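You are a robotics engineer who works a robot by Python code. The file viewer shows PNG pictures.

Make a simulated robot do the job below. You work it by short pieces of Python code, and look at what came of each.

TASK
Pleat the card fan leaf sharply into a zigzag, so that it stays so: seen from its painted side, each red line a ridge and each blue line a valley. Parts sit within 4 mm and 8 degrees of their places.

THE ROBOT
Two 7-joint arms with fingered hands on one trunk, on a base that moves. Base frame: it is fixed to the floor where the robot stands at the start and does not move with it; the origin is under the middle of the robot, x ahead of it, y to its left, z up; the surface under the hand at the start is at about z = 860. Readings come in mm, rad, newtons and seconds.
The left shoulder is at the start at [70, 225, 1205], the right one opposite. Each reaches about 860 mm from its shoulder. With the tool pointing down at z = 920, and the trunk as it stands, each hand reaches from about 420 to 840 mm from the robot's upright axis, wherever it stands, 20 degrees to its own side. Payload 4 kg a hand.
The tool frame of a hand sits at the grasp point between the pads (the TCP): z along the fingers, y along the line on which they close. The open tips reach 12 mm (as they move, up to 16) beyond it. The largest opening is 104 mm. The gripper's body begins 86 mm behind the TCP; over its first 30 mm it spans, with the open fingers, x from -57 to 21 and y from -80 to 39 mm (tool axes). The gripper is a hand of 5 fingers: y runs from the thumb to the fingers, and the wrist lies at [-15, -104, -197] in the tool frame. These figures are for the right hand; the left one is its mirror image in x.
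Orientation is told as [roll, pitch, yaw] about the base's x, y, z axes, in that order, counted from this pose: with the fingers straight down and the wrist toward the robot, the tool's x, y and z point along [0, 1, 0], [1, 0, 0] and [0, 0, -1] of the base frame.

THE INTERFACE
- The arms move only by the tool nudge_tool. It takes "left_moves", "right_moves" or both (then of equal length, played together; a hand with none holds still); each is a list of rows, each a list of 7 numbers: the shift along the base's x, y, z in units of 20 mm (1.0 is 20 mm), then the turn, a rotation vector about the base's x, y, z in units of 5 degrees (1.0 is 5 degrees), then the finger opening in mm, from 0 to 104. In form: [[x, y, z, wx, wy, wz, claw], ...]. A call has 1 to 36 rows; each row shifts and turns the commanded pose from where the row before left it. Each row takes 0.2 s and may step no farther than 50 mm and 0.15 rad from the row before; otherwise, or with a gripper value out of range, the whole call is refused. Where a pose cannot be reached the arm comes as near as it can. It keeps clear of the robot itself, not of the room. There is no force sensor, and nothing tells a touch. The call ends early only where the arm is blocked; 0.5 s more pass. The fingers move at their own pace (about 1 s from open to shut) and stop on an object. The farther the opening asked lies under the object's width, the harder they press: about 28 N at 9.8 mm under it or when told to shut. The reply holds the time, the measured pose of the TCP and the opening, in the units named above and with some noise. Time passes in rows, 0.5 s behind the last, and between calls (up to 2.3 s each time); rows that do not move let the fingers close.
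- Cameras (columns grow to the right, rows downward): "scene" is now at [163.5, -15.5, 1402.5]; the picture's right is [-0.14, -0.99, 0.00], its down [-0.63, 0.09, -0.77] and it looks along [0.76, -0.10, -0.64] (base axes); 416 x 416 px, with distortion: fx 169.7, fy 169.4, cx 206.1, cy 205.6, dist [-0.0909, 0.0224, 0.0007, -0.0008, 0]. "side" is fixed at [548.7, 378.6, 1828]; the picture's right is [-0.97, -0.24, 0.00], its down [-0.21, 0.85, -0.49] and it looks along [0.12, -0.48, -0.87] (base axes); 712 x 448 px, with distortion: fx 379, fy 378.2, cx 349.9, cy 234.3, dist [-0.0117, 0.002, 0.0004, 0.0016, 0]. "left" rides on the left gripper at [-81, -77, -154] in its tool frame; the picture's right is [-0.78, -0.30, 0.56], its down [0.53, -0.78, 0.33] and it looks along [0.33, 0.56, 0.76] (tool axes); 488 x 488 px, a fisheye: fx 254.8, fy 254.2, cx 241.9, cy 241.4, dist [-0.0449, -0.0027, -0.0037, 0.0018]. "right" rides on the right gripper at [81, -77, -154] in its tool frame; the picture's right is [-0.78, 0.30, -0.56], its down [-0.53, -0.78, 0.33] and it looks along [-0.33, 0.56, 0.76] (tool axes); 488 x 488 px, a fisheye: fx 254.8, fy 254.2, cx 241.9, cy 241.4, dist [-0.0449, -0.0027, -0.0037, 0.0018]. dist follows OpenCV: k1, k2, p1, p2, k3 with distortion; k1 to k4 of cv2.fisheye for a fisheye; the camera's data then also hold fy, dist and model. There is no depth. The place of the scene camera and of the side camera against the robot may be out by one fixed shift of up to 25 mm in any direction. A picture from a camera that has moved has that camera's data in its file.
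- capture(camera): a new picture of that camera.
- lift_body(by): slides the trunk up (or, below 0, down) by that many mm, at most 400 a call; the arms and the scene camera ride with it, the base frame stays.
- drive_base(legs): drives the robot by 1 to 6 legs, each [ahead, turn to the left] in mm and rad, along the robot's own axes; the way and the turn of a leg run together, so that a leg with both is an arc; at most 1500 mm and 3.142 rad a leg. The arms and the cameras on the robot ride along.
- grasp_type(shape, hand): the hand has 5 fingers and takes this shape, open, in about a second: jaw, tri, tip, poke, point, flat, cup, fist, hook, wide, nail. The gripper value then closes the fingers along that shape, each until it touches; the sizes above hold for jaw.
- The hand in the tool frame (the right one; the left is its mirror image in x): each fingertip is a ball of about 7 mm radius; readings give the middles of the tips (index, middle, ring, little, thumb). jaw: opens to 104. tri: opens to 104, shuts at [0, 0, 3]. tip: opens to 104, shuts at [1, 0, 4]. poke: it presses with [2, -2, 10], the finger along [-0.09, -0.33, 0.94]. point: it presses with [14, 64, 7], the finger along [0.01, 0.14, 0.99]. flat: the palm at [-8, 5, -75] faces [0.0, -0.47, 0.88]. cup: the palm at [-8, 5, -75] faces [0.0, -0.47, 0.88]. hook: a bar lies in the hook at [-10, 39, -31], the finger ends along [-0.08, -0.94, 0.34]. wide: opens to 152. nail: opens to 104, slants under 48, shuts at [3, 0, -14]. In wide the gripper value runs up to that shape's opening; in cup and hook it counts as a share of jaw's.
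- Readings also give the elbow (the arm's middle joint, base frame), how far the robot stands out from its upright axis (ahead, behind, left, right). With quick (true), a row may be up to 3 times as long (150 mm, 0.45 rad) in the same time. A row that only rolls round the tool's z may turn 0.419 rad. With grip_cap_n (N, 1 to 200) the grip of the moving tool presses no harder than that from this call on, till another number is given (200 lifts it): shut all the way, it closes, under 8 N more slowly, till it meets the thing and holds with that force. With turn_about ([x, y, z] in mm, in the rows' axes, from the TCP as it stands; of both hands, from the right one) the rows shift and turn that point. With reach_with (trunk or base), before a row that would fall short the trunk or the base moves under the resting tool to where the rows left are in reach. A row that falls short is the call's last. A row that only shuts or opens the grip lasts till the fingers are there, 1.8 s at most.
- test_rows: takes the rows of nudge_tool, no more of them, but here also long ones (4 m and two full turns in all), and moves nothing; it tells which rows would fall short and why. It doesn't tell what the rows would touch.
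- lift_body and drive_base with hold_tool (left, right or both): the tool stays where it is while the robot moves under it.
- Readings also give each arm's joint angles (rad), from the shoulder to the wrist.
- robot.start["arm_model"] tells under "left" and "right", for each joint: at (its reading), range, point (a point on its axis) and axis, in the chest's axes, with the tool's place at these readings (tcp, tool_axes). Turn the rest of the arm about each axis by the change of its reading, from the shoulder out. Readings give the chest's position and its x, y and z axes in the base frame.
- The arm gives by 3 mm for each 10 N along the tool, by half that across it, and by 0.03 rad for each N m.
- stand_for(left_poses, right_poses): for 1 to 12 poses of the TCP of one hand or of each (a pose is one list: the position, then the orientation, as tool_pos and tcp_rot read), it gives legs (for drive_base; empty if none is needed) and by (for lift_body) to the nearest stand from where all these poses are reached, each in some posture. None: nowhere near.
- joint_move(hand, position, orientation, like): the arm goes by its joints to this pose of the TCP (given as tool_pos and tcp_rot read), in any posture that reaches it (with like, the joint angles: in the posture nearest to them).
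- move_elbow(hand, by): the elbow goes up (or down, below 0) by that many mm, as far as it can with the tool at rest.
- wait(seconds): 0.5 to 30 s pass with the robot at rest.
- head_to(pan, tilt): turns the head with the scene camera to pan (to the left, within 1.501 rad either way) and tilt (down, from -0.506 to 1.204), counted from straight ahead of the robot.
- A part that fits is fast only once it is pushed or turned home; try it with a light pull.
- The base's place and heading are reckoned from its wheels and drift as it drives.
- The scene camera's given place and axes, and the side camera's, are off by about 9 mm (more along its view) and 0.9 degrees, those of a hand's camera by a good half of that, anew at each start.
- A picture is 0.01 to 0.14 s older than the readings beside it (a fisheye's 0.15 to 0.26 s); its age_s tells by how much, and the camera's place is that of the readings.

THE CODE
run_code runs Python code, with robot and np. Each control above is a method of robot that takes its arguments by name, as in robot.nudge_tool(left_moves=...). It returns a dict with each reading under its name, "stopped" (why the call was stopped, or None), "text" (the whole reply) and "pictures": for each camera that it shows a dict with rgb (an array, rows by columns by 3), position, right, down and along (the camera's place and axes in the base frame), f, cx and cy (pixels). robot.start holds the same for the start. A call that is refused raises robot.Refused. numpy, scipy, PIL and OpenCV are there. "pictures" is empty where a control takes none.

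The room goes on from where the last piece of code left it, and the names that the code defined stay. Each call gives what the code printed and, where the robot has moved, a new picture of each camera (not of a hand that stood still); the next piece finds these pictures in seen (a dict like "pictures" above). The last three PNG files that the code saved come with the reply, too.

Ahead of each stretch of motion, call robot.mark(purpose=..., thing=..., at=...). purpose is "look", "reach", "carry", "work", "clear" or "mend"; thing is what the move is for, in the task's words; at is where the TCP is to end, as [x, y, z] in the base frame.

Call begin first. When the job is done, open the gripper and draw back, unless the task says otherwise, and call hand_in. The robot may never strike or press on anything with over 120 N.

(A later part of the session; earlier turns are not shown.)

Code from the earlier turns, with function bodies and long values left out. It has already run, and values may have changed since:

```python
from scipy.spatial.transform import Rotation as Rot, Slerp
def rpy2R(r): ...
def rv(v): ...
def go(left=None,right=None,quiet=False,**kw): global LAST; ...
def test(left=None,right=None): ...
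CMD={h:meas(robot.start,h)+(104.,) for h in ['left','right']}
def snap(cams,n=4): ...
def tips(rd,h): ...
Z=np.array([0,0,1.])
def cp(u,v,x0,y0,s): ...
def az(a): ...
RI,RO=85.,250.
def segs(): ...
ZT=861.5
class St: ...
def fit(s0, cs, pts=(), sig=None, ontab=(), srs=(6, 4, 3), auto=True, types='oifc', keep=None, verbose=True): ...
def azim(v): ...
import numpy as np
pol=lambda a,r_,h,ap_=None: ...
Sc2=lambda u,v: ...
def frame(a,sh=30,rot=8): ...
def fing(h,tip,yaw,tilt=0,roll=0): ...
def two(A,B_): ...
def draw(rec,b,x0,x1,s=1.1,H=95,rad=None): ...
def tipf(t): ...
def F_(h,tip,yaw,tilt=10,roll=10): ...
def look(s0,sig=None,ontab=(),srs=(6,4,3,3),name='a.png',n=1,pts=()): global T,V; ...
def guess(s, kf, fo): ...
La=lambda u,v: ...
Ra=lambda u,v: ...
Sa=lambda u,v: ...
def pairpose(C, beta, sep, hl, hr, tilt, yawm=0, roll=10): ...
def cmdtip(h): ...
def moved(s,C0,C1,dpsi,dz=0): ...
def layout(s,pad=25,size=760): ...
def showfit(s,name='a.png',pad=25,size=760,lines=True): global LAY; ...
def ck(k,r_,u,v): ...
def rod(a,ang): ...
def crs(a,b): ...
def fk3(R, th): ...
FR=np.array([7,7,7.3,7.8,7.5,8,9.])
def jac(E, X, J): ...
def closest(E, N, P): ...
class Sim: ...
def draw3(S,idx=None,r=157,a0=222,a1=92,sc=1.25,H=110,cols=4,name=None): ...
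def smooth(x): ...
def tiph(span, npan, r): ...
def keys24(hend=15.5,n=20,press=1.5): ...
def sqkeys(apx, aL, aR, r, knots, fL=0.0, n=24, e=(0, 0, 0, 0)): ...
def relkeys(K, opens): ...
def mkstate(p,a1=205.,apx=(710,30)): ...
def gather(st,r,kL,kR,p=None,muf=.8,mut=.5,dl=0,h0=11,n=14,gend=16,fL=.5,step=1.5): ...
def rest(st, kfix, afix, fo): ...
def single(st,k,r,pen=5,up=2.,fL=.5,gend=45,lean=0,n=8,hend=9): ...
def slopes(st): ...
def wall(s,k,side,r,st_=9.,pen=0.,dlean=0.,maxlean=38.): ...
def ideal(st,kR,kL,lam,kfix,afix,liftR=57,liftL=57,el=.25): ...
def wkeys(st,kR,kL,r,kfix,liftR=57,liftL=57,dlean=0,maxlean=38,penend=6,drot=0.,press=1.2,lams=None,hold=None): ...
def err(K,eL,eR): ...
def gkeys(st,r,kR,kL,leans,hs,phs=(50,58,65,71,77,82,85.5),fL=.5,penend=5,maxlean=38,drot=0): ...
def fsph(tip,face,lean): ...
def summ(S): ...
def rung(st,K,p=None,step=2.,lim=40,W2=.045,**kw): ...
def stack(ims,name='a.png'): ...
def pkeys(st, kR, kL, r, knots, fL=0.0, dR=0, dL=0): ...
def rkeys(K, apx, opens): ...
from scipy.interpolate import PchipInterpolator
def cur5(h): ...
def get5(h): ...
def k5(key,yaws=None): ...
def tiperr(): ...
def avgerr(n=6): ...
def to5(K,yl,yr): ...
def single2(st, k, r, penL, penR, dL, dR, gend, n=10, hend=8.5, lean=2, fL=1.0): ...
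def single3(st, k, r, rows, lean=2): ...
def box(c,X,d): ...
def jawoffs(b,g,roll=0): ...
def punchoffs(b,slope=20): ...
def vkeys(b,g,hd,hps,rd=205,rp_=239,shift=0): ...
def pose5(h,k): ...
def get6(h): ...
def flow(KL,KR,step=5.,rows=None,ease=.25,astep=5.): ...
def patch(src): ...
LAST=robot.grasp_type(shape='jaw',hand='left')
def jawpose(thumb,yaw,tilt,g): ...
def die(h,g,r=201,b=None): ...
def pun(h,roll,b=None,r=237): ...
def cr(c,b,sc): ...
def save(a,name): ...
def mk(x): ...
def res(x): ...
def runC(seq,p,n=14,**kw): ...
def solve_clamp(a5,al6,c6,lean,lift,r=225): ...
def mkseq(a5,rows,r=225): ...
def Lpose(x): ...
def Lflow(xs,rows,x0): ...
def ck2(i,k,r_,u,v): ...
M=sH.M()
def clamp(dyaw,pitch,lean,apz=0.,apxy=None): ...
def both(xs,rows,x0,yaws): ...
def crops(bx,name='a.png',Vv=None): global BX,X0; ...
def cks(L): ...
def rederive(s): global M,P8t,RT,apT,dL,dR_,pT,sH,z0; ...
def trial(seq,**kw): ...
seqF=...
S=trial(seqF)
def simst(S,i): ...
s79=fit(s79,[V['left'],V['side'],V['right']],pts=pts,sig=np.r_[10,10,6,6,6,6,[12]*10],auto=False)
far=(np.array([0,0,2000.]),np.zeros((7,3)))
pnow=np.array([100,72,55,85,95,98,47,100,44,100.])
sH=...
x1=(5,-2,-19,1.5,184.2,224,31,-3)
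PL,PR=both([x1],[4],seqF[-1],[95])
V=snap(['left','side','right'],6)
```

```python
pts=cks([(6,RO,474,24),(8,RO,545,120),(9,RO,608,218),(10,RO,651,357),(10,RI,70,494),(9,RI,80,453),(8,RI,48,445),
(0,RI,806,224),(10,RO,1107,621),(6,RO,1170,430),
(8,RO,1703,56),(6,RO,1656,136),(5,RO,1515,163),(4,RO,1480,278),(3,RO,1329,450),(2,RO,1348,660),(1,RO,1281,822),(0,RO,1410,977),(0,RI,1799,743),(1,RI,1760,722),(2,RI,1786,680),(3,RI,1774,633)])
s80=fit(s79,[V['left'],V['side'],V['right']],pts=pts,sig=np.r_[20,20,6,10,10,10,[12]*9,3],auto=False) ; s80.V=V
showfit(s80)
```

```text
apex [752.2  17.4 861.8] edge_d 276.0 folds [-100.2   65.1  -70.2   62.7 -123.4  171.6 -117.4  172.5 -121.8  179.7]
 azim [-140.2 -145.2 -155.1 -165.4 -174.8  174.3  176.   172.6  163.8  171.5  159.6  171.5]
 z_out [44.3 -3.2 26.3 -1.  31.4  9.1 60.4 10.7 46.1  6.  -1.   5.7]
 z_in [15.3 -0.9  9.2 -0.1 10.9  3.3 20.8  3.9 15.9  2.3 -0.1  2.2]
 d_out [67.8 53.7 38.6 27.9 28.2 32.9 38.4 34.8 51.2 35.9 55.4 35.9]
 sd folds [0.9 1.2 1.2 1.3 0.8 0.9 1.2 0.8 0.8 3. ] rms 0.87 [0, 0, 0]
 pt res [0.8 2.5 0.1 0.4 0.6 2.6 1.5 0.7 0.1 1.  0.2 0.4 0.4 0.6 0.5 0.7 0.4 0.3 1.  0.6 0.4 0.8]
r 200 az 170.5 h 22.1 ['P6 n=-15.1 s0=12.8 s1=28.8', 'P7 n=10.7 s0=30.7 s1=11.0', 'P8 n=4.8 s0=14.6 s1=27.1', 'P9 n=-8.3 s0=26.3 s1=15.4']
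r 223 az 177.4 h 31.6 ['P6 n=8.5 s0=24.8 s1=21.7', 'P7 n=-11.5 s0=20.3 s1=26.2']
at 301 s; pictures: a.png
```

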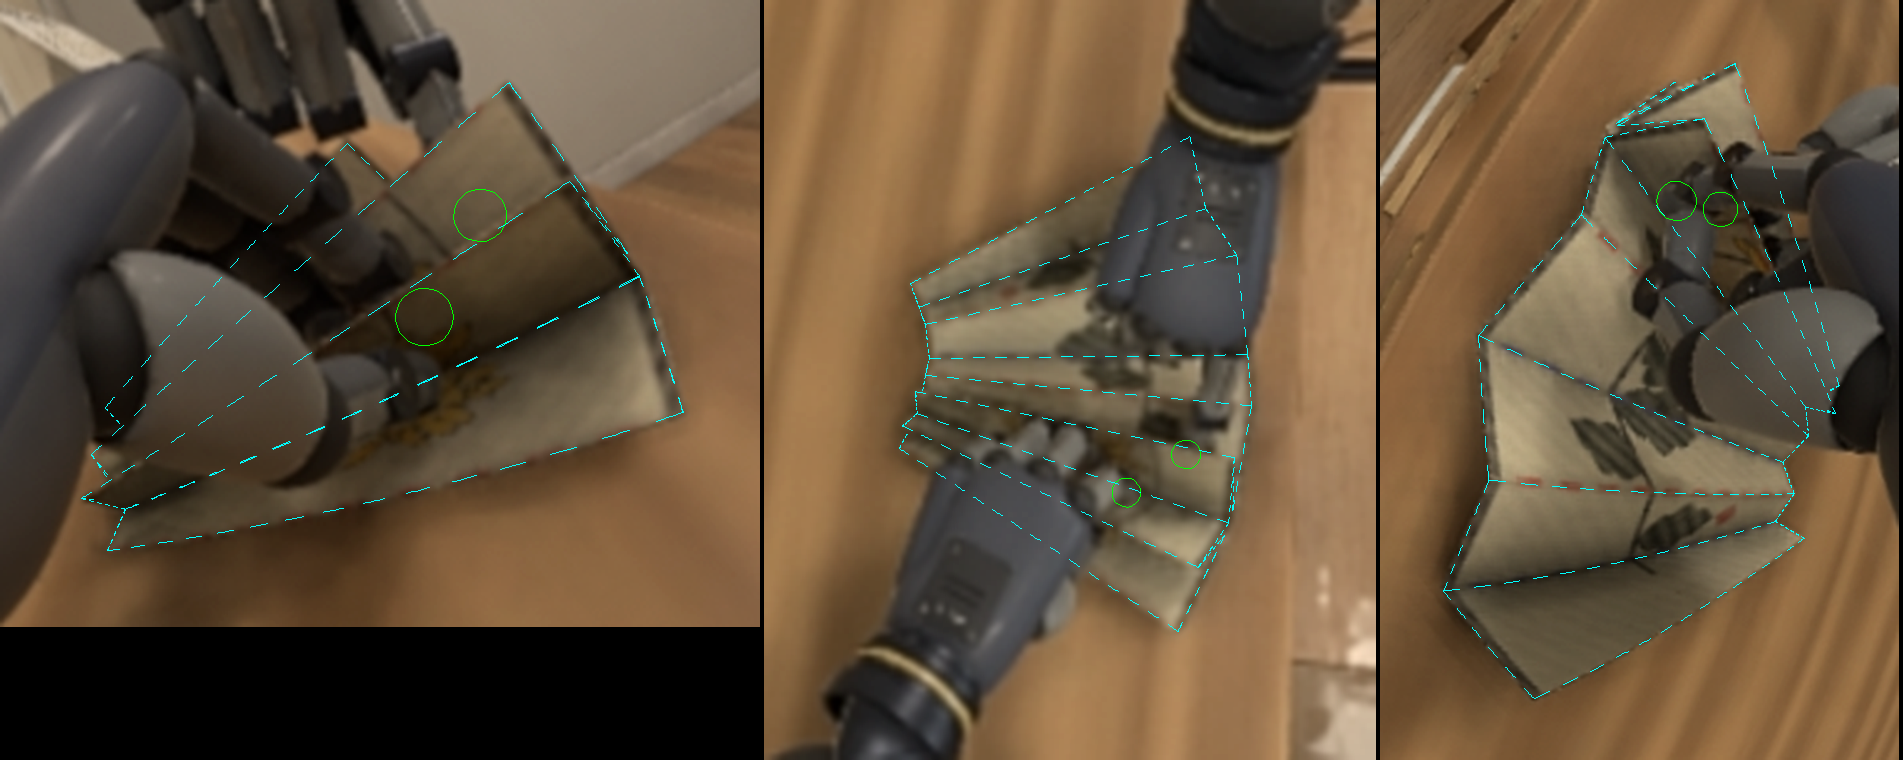

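```python
xs=[(5,-2,-14,1.8,191,224,27,-3),(5,-2,-8,2,197,222,21,0),(5,-2,-4,2,200.5,220,19,2)]
PL,PR=both(xs,[5,4,3],x1,[97,102,106])
robot.mark(purpose='clear',thing='card fan leaf',at=[float(x) for x in PR[-1][0]])
go(PL,PR); tiperr()
sg=simst(S,3); sg=St(sg.ap,sg.R,np.array([-99,71,-61,80,-102,89,-100,170,-102,173.]),sg.kref)
s81=look(sg,sig=np.r_[8,8,3,4,4,4,[8]*10],n=2)
```

```text
left pos [562.9  46.3 882.8] rpy [-16.6 -27.  -95.7] grip 2.9 err [-0.7  0.  -0.9] [ 0.2  0.2 -0.2] q [ 1.24  0.41 -1.17  0.95  2.32 -1.47 -1.21]
right pos [577.6 -85.4 895.3] rpy [ -9.9  10.1 106.2] grip 95.9 err [-0.1 -0.8  3.7] [-0.1  0.1  0.2] q [ 1.18  0.42 -0.89  1.41  1.45 -1.62 -1.07]
tip err {'left': [10.9, 46.8, -29.7], 'right': [0.1, 0.3, 2.0]} dist 69.5
apex [750.4  46.9 860.2] edge_d 278.2 folds [-101.5   82.1  -53.4   79.8 -106.5   93.1  -95.1  174.1  -96.3  173.4]
 azim [-124.  -135.4 -137.1 -149.1 -156.3 -167.  -169.4  178.7  175.9  177.5  165.3  177.4]
 z_out [-37.9 -56.2  -4.8  -4.8  37.1  13.2  63.7  49.4  98.   48.5  46.8  42.7]
 z_in [-13.7 -19.9  -2.5  -2.5  11.8   3.6  20.8  16.   32.5  15.7  15.1  13.7]
 d_out [114.1  83.4  74.2  48.6  40.9  29.7  37.1  36.3  53.4  37.   51.2  35.9]
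 sd folds [7.9 4.8 5.6 4.7 4.3 4.7 5.1 2.8 6.9 7.1] rms 0.89 [1, 22, 6]
r 197 az 182.3 h 23.9 []
r 218 az 200.8 h 21.0 ['P4 n=-15.8 s0=43.0 s1=2.2', 'P5 n=-5.0 s0=15.1 s1=30.4']
at 304 s; pictures: scene, right, left, side, a.png
```

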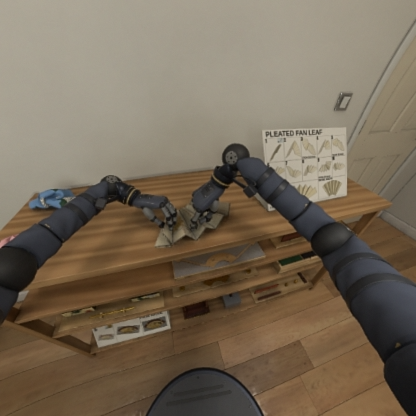

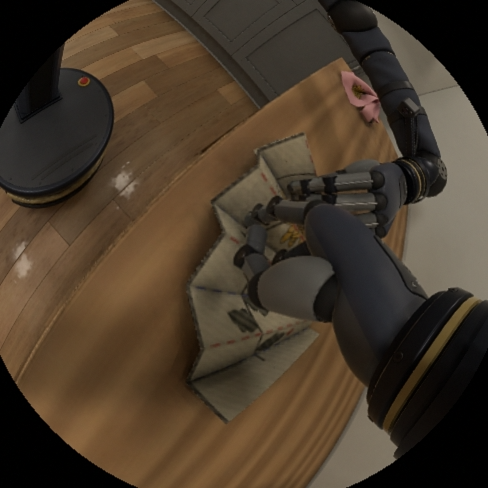

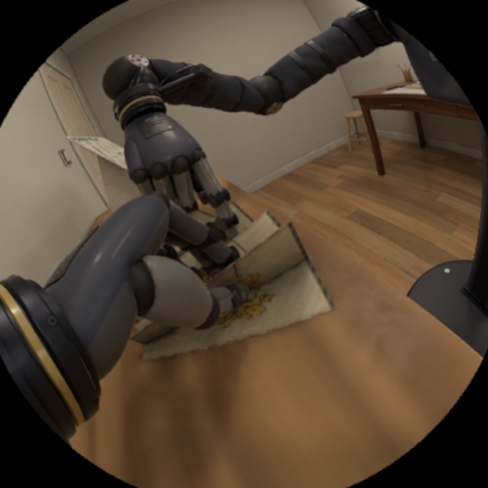

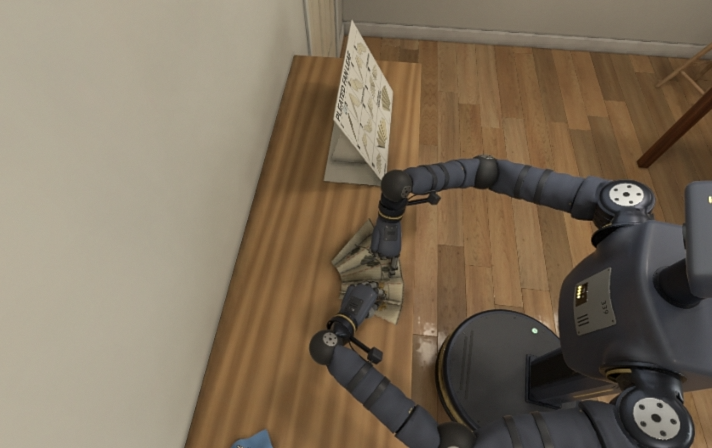

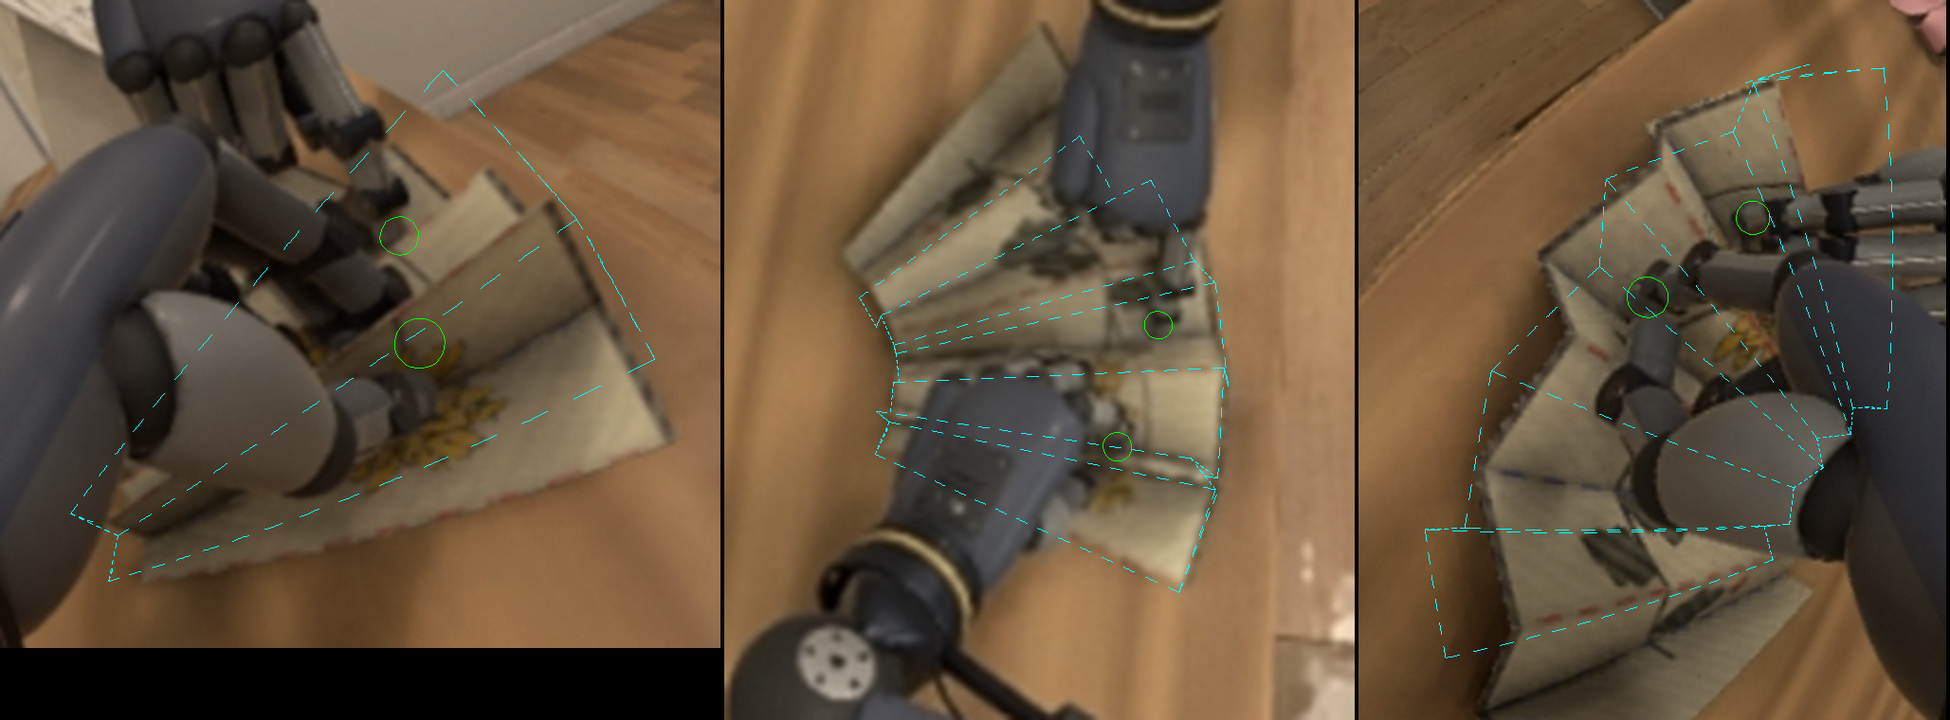

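```python
p0,R0,_=CMD['left']; b=183.5
Rl=lambda a:rv(az(b)*np.radians(-a))@R0
ph,Rh,_=pose5('left',np.r_[pol(172,180,112),-98,10,10])
keysL=[(p0+Z*1.5,R0,12.),(p0+Z*8+az(b-90)*2,Rl(5),28.),(p0+Z*26+az(b-90)*3,Rl(12),46.),(p0+Z*58+az(b-90)*14,Rl(17),56.),(ph,Rh,60.)]
rows=[2,3,4,4,5]
t=np.r_[0,np.cumsum(rows)]; X=np.array([np.r_[p0,0,0,0,0]]+[np.r_[p_,Rot.from_matrix(R_@R0.T).as_rotvec(),g] for p_,R_,g in keysL])
Xi=PchipInterpolator(t,X)(np.arange(1,t[-1]+1)); PL=[(x[:3],rv(x[3:6])@R0,float(x[6])) for x in Xi]
print(np.round(ph,1), test(PL,None))
robot.mark(purpose='clear',thing='card fan leaf',at=[float(x) for x in ph])
go(PL,None); tiperr()
V=snap(['left','side','right'],3)
crops([('left',(60,180,340,440),2.4),('side',(320,220,420,345),5.5),('right',(150,100,350,430),3.)])
```

```text
[628.1  52.  941.3] left hand would fall short: row 16, 17, 18 (row 16: joint 6 at its end (1 is at the shoulder); short by 15.0 mm and 0.384 rad; no clear posture reaches the last pose from here; it does with the base 300.0 mm ahead and 0.0 to the left; with reach_with the robot looks for a place from which the rows are in reach)
left fingertips at the last pose, as now bent (base frame): [[621.0, 60.0, 943.0], [618.0, 43.0, 939.0], [616.0, 27.0, 938.0], [617.0, 9.0, 942.0], [633.0, 52.0, 936.0]]
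Traceback (most recent call last):
  File "code217", line 10, in <module>
    go(PL,None); tiperr()
    ~~^^^^^^^^^
Refused: row 15 steps farther than a row can; nothing moved
at 304 s; pictures: scene, side
```

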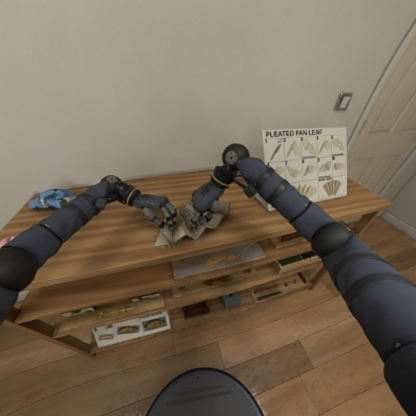

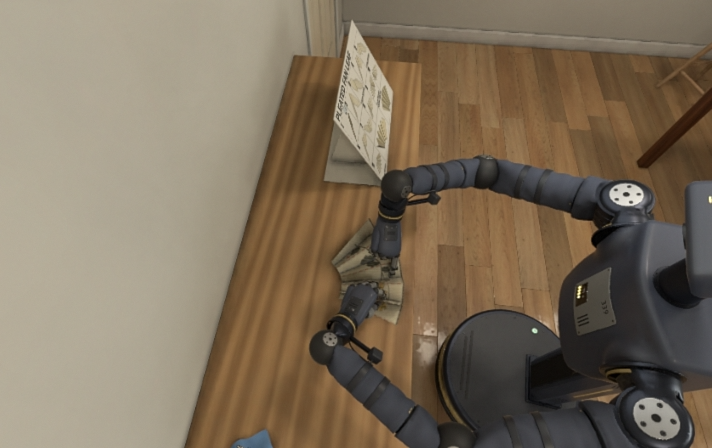

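```python
import types, dis
def gl(f):
    out=set()
    def rec(c):
        for i in dis.get_instructions(c):
            if i.opname=='LOAD_GLOBAL': out.add(i.argval)
        for k in c.co_consts:
            if isinstance(k,types.CodeType): rec(k)
    rec(f.__code__); return out
use=['F_','pose5','get6','go','test','flow','cmdtip','tips','meas','rpy2R','R2rpy','torows','show','fit','look','showfit','view','tipinfo','rest','mkstate','pkeys','gkeys','rkeys','to5','k5','fsph','fk3','draw3','summ','rung','layout','path','interp','edge_d','slopes','tiperr','cp','save','hcat']
G=set()
for n in use: G|=gl(globals()[n])
for c in (Sim,St):
    for m in c.__dict__.values():
        if isinstance(m,types.FunctionType): G|=gl(m)
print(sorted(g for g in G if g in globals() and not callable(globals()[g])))
R0=np.array([[0,1,0],[1,0,0],[0,0,-1.]]).T
print(np.round(rpy2R(LAST['left_tcp_rot'])-CMD['left'][1],3)); print(np.round(get6('right'),1))
```

```text
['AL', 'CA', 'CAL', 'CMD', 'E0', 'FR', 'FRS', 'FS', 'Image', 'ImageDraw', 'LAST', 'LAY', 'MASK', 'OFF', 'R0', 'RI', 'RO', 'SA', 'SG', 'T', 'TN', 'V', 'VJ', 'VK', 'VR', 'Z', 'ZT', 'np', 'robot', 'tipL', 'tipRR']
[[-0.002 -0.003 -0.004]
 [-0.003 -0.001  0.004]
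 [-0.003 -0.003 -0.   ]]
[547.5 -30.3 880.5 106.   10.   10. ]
at 304 s; pictures: none, as the robot has not moved
```

```python
def keyflow(h,keys,rows):
    ps,Rs,gs=CMD[h]; tt=np.r_[0,np.cumsum(rows)]
    Xk=np.array([np.r_[ps,0,0,0,gs]]+[np.r_[p_,Rot.from_matrix(R_@Rs.T).as_rotvec(),g] for p_,R_,g in keys])
    return [(x[:3],rv(x[3:6])@Rs,float(np.clip(x[6],0,104))) for x in PchipInterpolator(tt,Xk)(np.arange(1,tt[-1]+1))]
pS,RS_,_=CMD['left']; bb=183.5
Rl=lambda a:rv(az(bb)*np.radians(-a))@RS_
ph,Rh,_=pose5('left',np.r_[pol(172,180,112),-98,10,10])
keysL=[(pS+Z*1.5,RS_,12.),(pS+Z*8+az(bb-90)*2,Rl(5),28.),(pS+Z*26+az(bb-90)*3,Rl(12),46.),(pS+Z*58+az(bb-90)*14,Rl(20),56.),(ph,Rh,60.)]
PL=keyflow('left',keysL,[2,3,4,4,6])
print(np.round(ph,1)); test(PL,None)
robot.mark(purpose='clear',thing='card fan leaf',at=[float(x) for x in ph])
go(PL,None); tiperr()
V=snap(['left','side','right'],3)
crops([('left',(60,180,340,440),2.4),('side',(320,220,420,345),5.5),('right',(150,100,350,430),3.)])
```

```text
[598.6 132.  987.7]
left pos [597.6 131.4 987.8] rpy [  9.8   9.9 -97.8] grip 59.5 err [-1.  -0.6  0.1] [-0.1  0.2  0.2] q [ 1.66  0.58 -1.36  1.32  1.88 -1.44 -1.02]
tip err {'left': [12.7, 24.9, 3.4], 'right': [0.8, -0.3, 2.5]} dist 163.1
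X0 [np.int64(0), np.int64(676), np.int64(1230)]
at 309 s; pictures: scene, left, side, a.png
```

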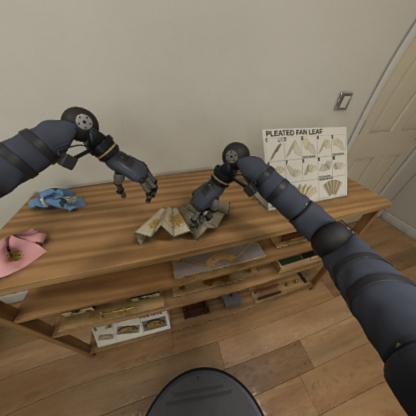

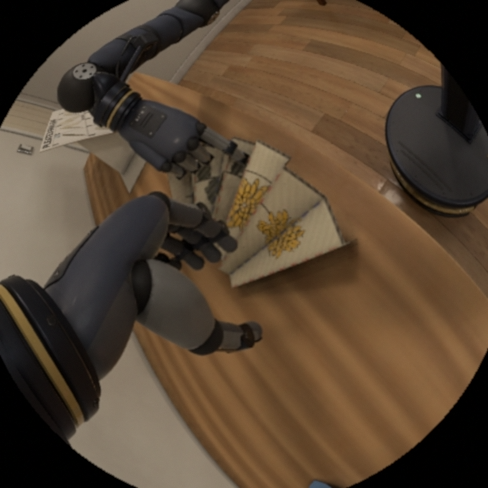

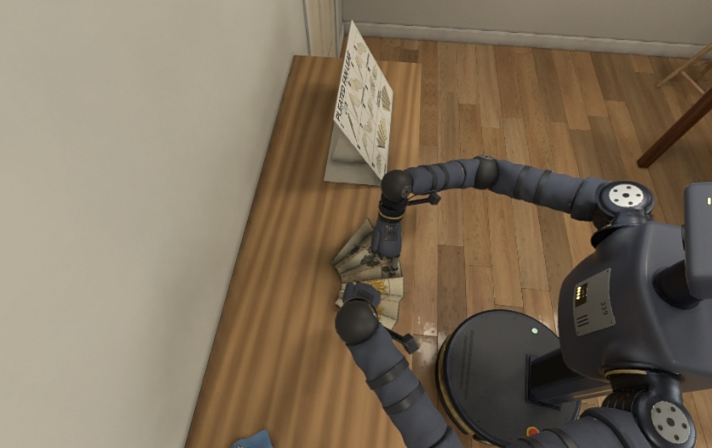

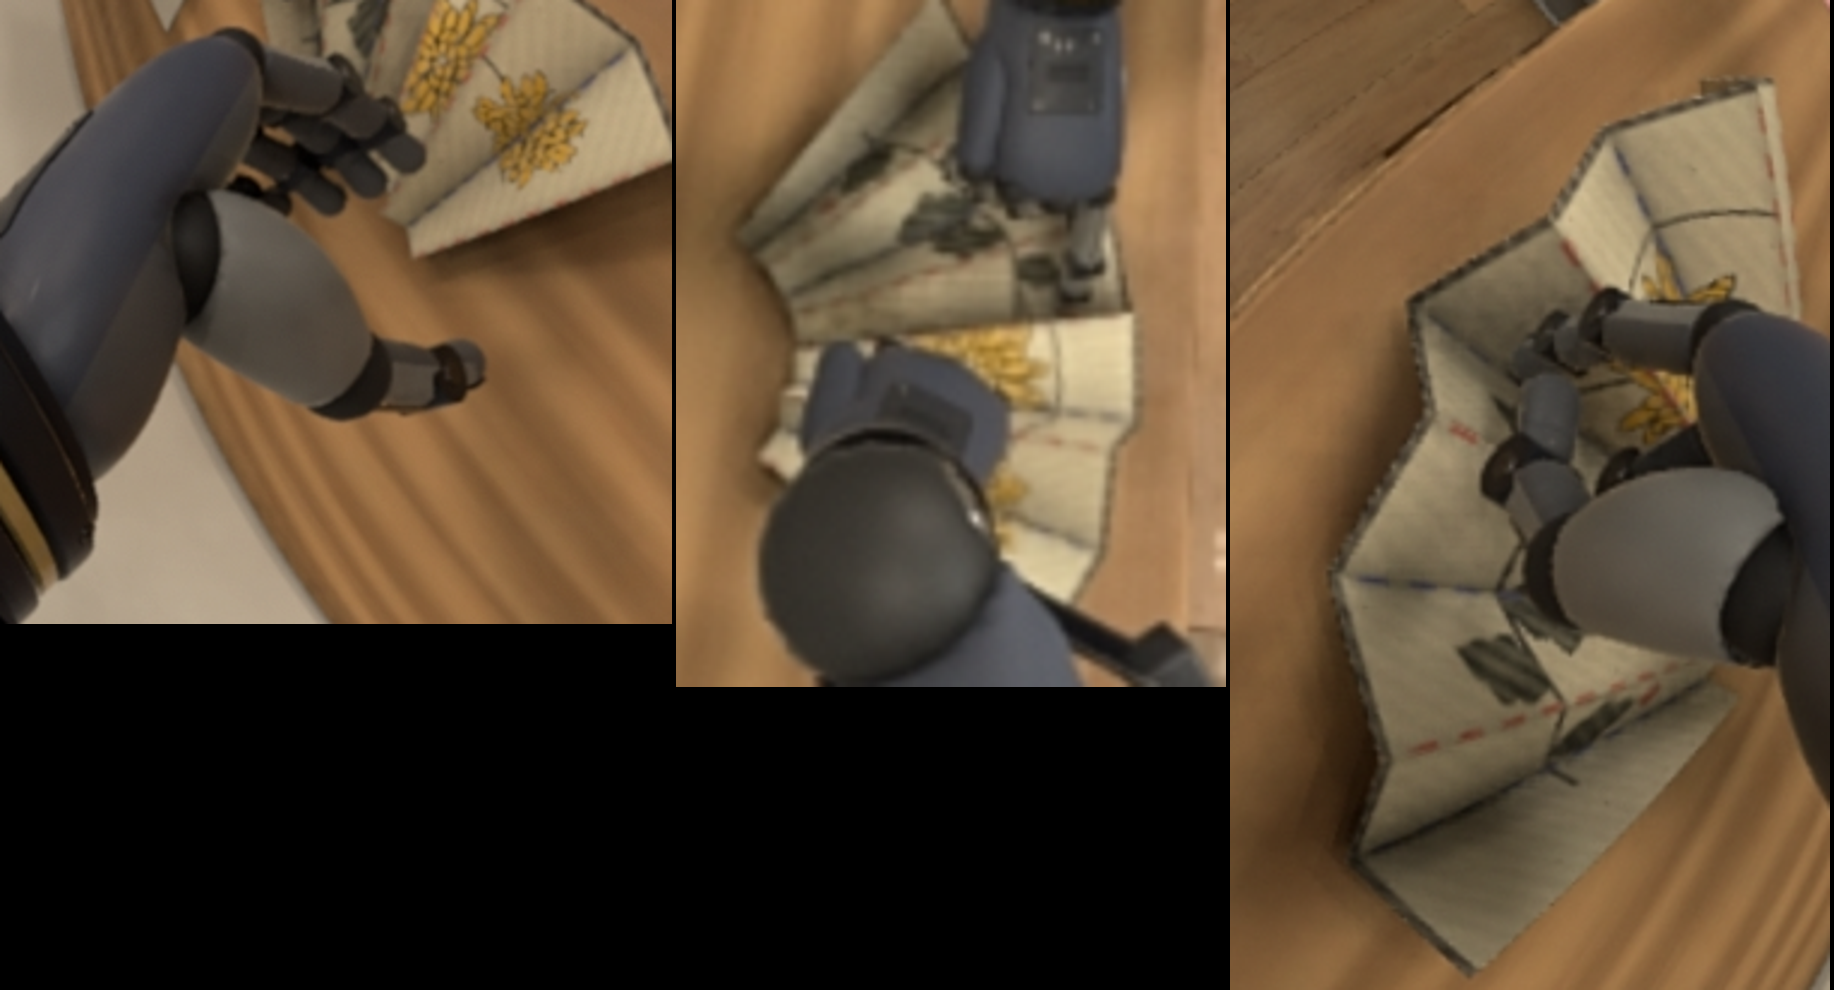

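```python
robot.mark(purpose='reach',thing='card fan leaf',at=[float(x) for x in CMD['left'][0]])
LAST=robot.grasp_type(shape='point',hand='left'); CMD['left']=(CMD['left'][0],CMD['left'][1],0.) if isinstance(CMD['left'],tuple) else [CMD['left'][0],CMD['left'][1],0.]
tiperr()
V=snap(['left','side','right','scene'],5); T=[tips(LAST,'left')[0],tips(LAST,'right')[0]]
crops([('left',(160,125,365,300),3.4),('side',(325,215,415,335),5.5),('right',(170,115,340,435),2.8)])
save(cr(V['scene'],(125,190,240,255),12),'b.png')
```

```text
tip err {'left': [2.3, -1.1, 1.6], 'right': [0.5, 0.3, -0.1]} dist 141.4
X0 [np.int64(0), np.int64(701), np.int64(1200)]
at 310 s; pictures: scene, left, side, a.png, b.png
```

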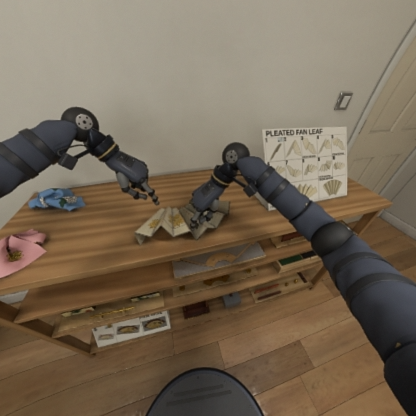

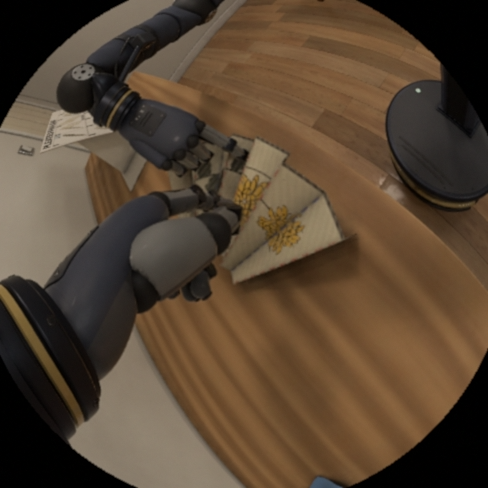

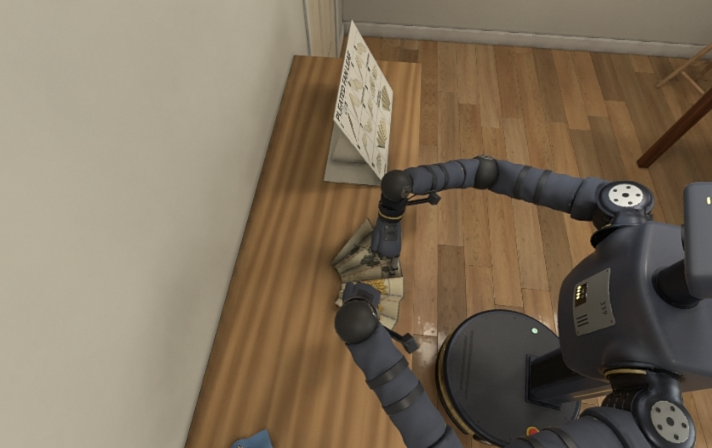

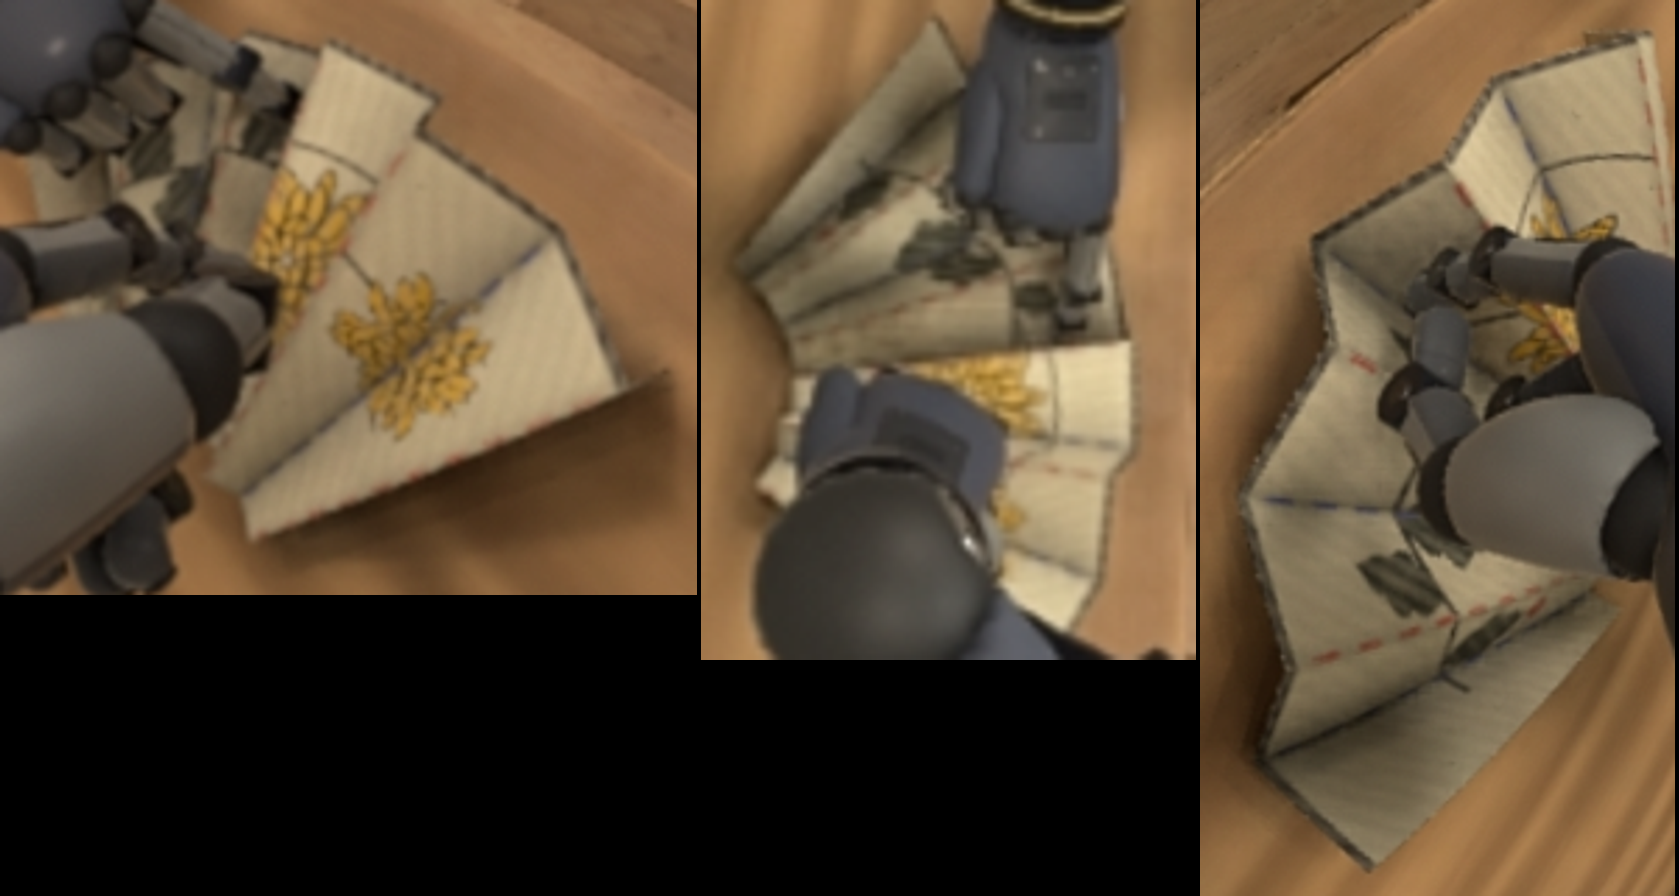

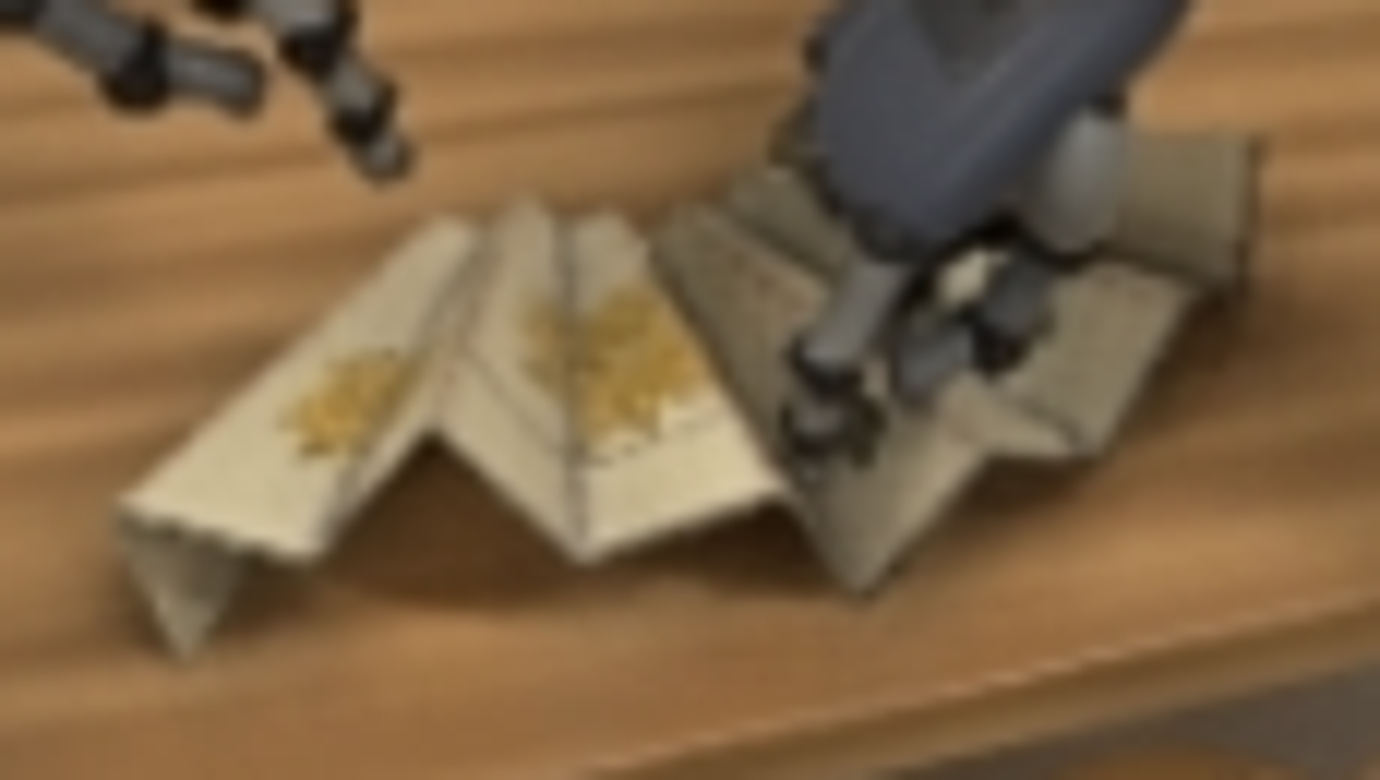

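```python
pts=cks([(6,RO,328,39),(7,RO,441,97),(8,RO,421,128),(9,RO,556,226),(10,RO,633,388),(11,RO,668,372),(10,RI,250,541),(9,RI,243,496),(8,RI,207,478),(4,RO,247,31),
(0,RO,935,15),(0,RI,733,268),(6,RO,1133,340),(7,RO,1137,450),(8,RO,1115,473),(9,RO,1100,583),(10,RI,755,488),(6,RI,792,378),
(8,RO,1637,37),(7,RO,1494,76),(6,RO,1443,162),(5,RO,1312,240),(4,RO,1327,346),(3,RO,1238,497),(2,RO,1284,666),(1,RO,1256,765),(0,RO,1371,873),(0,RI,1622,606)])
pts+=[(3,k,RO,cp(u,v,125,190,12)) for k,u,v in [(11,185,662),(10,115,508),(9,310,563),(8,432,430),(7,582,567),(6,783,498),(5,860,602),(4,993,455),(3,1100,455),(0,1262,132)]]
g0=rest(s79,5,200,np.array([-99,68,-65,74,-109,82,-73,96,-54,109.]))
s82=fit(g0,[V['left'],V['side'],V['right'],V['scene']],pts=pts,sig=np.r_[20,20,10,30,30,30,[30]*10],auto=False)
s82=fit(s82,[V['left'],V['side'],V['right'],V['scene']],pts=pts,sig=np.r_[20,20,10,30,30,30,[30]*10],auto=False); s82.V=V
showfit(s82,size=480)
```

```text
apex [749.5  45.9 859.4] edge_d 277.2 folds [ -98.9   65.2  -69.    74.3 -107.5   75.7  -64.1  101.   -57.5  106. ]
 azim [-114.9 -120.1 -130.1 -140.3 -149.9 -159.4 -163.7 -175.8  177.   168.8  156.7  158.9]
 z_out [43.6 -3.3 26.  -1.4 29.9 -2.4 46.2 38.9 79.9 41.7 47.5 -3.6]
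 z_in [13.5 -2.5  7.5 -1.9  8.8 -2.2 14.3 11.9 25.8 12.8 14.8 -2.6]
 d_out [145.1 124.2  93.5  65.4  48.1  33.6  34.7  31.   45.1  44.2  67.   57.9]
 sd folds [1.3 1.3 1.3 0.9 0.7 0.9 1.  0.9 1.7 1.4] rms 0.74 [0, 0, 0, 0]
 pt res [0.1 0.2 1.3 1.9 1.3 0.7 0.6 0.7 0.9 0.5 0.4 0.7 0.3 0.2 1.  0.4 0.5 0.3 0.7 0.8 0.2 0.2 0.1 0.8 0.8 0.3 0.5 1.5 0.5 0.7 0.1 0.4 0.4 0.6 0.6 0.  0.7 0.1]
apex [749.5  45.9 859.4] edge_d 277.2 folds [ -98.9   65.2  -69.    74.3 -107.5   75.7  -64.1  101.   -57.5  106. ]
 azim [-114.9 -120.1 -130.1 -140.3 -149.9 -159.4 -163.7 -175.8  177.   168.8  156.7  158.9]
 z_out [43.6 -3.3 26.  -1.5 29.9 -2.4 46.2 38.9 79.9 41.7 47.5 -3.6]
 z_in [13.4 -2.5  7.5 -1.9  8.8 -2.2 14.3 11.8 25.8 12.8 14.8 -2.6]
 d_out [145.1 124.2  93.5  65.4  48.1  33.6  34.7  31.   45.1  44.1  67.   57.9]
 sd folds [1.3 1.3 1.3 0.9 0.7 0.9 1.  0.9 1.7 1.4] rms 0.74 [0, 0, 0, 0]
 pt res [0.1 0.2 1.3 1.9 1.4 0.7 0.6 0.7 0.9 0.5 0.4 0.7 0.3 0.2 1.  0.4 0.5 0.4 0.7 0.8 0.2 0.2 0.1 0.8 0.8 0.3 0.5 1.5 0.5 0.7 0.2 0.4 0.4 0.6 0.6 0.  0.7 0.1]
r 209 az 171.8 h 113.6 []
r 216 az 200.6 h 18.9 ['P6 n=7.6 s0=19.9 s1=25.3']
at 310 s; pictures: a.png
```

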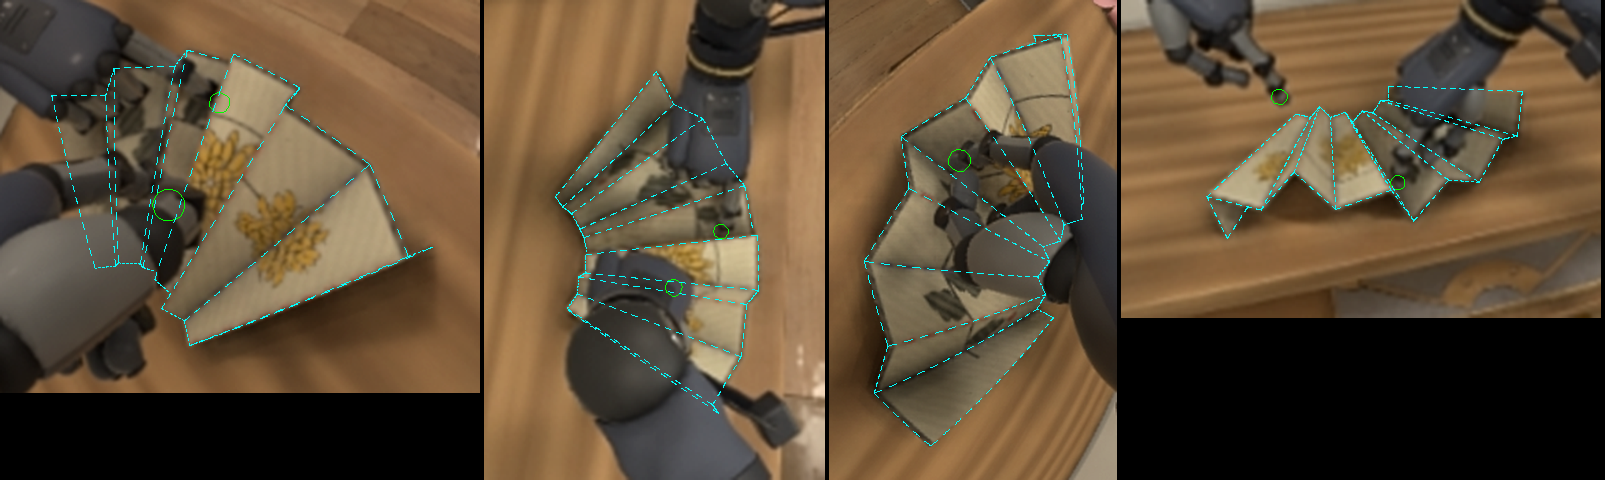

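```python
print(FR, FRS)
def fsp2(tip,face,lean):
    p_,o=fsph(tip,face,lean); f_=az(face); tt=np.radians(lean+8)
    th=-f_*(32*np.cos(tt)-26.3*np.sin(tt))+Z*(26.3*np.cos(tt)+32*np.sin(tt))
    o=o.copy(); o[4]=o[4]*33/30; o[5]=o[6]*46/48; o[6]=th+ 0*f_
    return (p_,o)
def akeys(apx,rows):
    # rows: rL, azL, hL, leanL, rR, azR, hR, leanR
    return [(fsp2(pol(aL,rL,hL,apx),aL+90,lL),fsp2(pol(aR,rR,hR,apx),aR-90,lR)) for rL,aL,hL,lL,rR,aR,hR,lR in rows]
def gaprows(aL0,aR0,r,kn,fL):
    g0=np.radians(aR0-aL0)*r; out=[]
    for g,hl,hr,tl,tr in kn:
        dd=np.degrees((g0-g)/r); out.append((r,aL0+dd*fL,hl,tl,r,aR0-dd*(1-fL),hr,tr))
    return out
def runK(st,K,p,step=2.,**kw):
    S=Sim(st,K[0],p=p.copy(),**kw); S.run(K,step); return S
sN=St(s82.ap+Z*2.1,s82.R,s82.fo,s82.kref); apx=np.r_[s82.ap[:2],ZT]; ap=apx
pN=np.array([100,72,55,85,95,88,52,102,52,104.])
kn2=[(75,11,10,2,2),(58,12,10,2,2),(44,13,11,2,2),(34,14,13,0,0),(27,15,15,-2,-2),(20,16,17,-5,-5),(9,16,18,-7,-7)]
rowsA=[(165,168,60,2,205,201,19,2),(165,167.5,34,2,180,201.3,15,2),(165,166.5,20,2,165,201.3,12,2),(165,166,11,2,165,201.3,10,2)]+gaprows(166,201.3,165,kn2,.5)
S=runK(sN,akeys(apx,rowsA),pN); print(summ(S)); draw3(S,r=165,a0=225,a1=135,sc=1.7,H=80,name='a.png')
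```

```text
[7.  7.  7.3 7.8 7.5 8.  9. ] [7.  7.  7.2 7.4 7.6 8.  8.6]
set 100 72 55 77 95 104 104 104 52 64 up 35 Fmax 15
at 310 s; pictures: a.png
```

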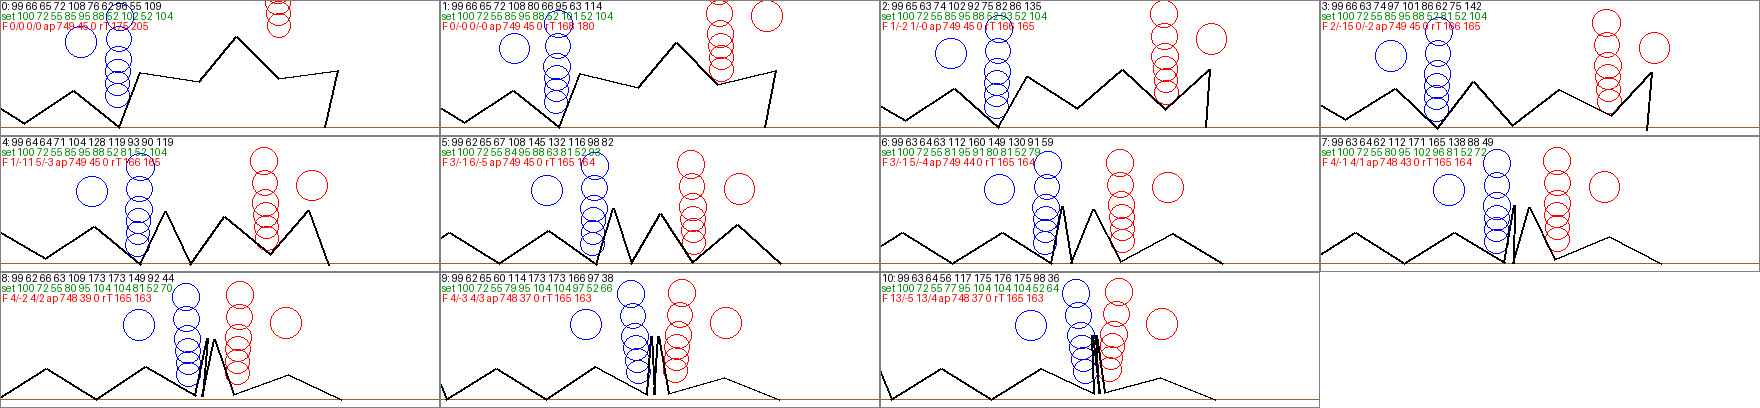

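```python
import time
def gtest(pp,leans=(20,20,15,12,8,5,3),hs=(13,17,19,20,20,20,20),r=170,maxlean=20,trials=((0.8,.5,0,0),(1.0,.7,0,0),(.6,.35,0,0),(.8,.5,2,-2),(.8,.5,-2,2)),kR=1,kL=11,show=False,st=None,fL=.5):
    pp=np.array(pp,float); st=mkstate(pp) if st is None else st; out=[]
    K=gkeys(st,r,kR,kL,list(leans),list(hs),maxlean=maxlean,fL=fL)
    for muf,mut,dl,dr in trials:
        S=rung(st,err(K,Z*dl,Z*dr),p=pp.copy(),muf=muf,mut=mut); out.append(summ(S))
        if show: draw3(S,r=r,a0=222,a1=92,name='a.png'); show=False
    return out
t_=time.time()
for pp in ([100,72,55,77,95,90,100,104,104,104],[100,104,104,104,95,88,104,104,52,64],[100,104,104,104,95,85,100,104,104,104]):
    print(pp); print('\n'.join(gtest(pp))); print(time.time()-t_)
```

```text
[100, 72, 55, 77, 95, 90, 100, 104, 104, 104]
set 100 98 104 104 104 104 104 104 104 104 up 18 Fmax 6
set 100 104 104 104 104 104 104 104 104 104 up 19 Fmax 5
set 100 104 104 99 104 104 104 104 104 104 up 17 Fmax 5
set 100 104 104 104 104 104 104 104 104 104 up 18 Fmax 5
set 100 98 104 104 104 104 104 104 104 104 up 18 Fmax 6
32.354063749313354
[100, 104, 104, 104, 95, 88, 104, 104, 52, 64]
set 100 102 104 104 95 88 85 103 52 64 up 87 Fmax 1
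set 100 104 104 104 95 88 91 103 52 64 up 90 Fmax 1
set 100 104 104 104 104 88 104 103 52 64 up 14 Fmax 6
set 100 104 104 104 104 88 104 103 52 64 up 14 Fmax 7
set 100 103 104 104 95 88 90 103 52 64 up 81 Fmax 1
47.64149713516235
[100, 104, 104, 104, 95, 85, 100, 104, 104, 104]
set 100 104 104 104 104 100 104 104 104 104 up 3 Fmax 5
set 100 104 104 104 104 104 104 104 104 104 up 5 Fmax 5
set 100 104 104 104 104 92 104 104 104 104 up 3 Fmax 5
set 100 104 104 104 104 99 104 104 104 104 up 4 Fmax 5
set 100 104 104 104 104 104 104 104 104 104 up 3 Fmax 5
71.86603927612305
at 310 s; pictures: none, as the robot has not moved
```

```python
def ptest(st,rows,pp,trials=((0.8,.5,0,0),(1.0,.8,0,0),(.5,.35,0,0),(.8,.5,3,-2),(.8,.5,-2,3),(.8,.5,3,3)),show='a.png',r=165,a0=225,a1=135):
    K=akeys(np.r_[st.ap[:2],ZT],rows)
    for muf,mut,dl,dr in trials:
        S=runK(st,err(K,Z*dl,Z*dr),pp,muf=muf,mut=mut); print(summ(S),'ap',np.round(S.a-np.r_[st.ap[:2],0],0))
        if show: draw3(S,r=r,a0=a0,a1=a1,sc=1.7,H=80,name=show); show=None; S0=S
    return S0
kn2=[(58,14,11,2,2),(44,15,12,2,2),(34,16,14,0,0),(27,17,16,-2,-2),(20,18,18,-5,-5),(9,19,19,-7,-7)]
rowsA=[(165,168,60,2,205,201,19,2),(165,168,34,2,180,201.3,15,2),(165,168.5,23,2,165,201.3,12,2),(165,171,16,2,165,199.5,11,2),(165,173,14,2,165,198,11,2)]+gaprows(173,198,165,kn2,.5)
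S=ptest(sN,rowsA,pN)
```

```text
set 100 72 55 73 95 104 104 104 52 67 up 35 Fmax 15 ap [-1. -9. -0.]
set 100 72 55 73 95 104 104 104 52 66 up 35 Fmax 14 ap [-1. -9.  0.]
set 100 72 55 74 95 104 104 104 52 68 up 35 Fmax 14 ap [-2. -4. -0.]
set 100 72 55 68 95 104 104 104 52 77 up 35 Fmax 15 ap [-2. 23. -0.]
set 100 72 55 81 95 104 104 104 52 60 up 35 Fmax 13 ap [ -1. -11.   0.]
set 100 72 55 73 95 104 104 104 52 67 up 35 Fmax 14 ap [-1. -6. -0.]
at 310 s; pictures: a.png
```

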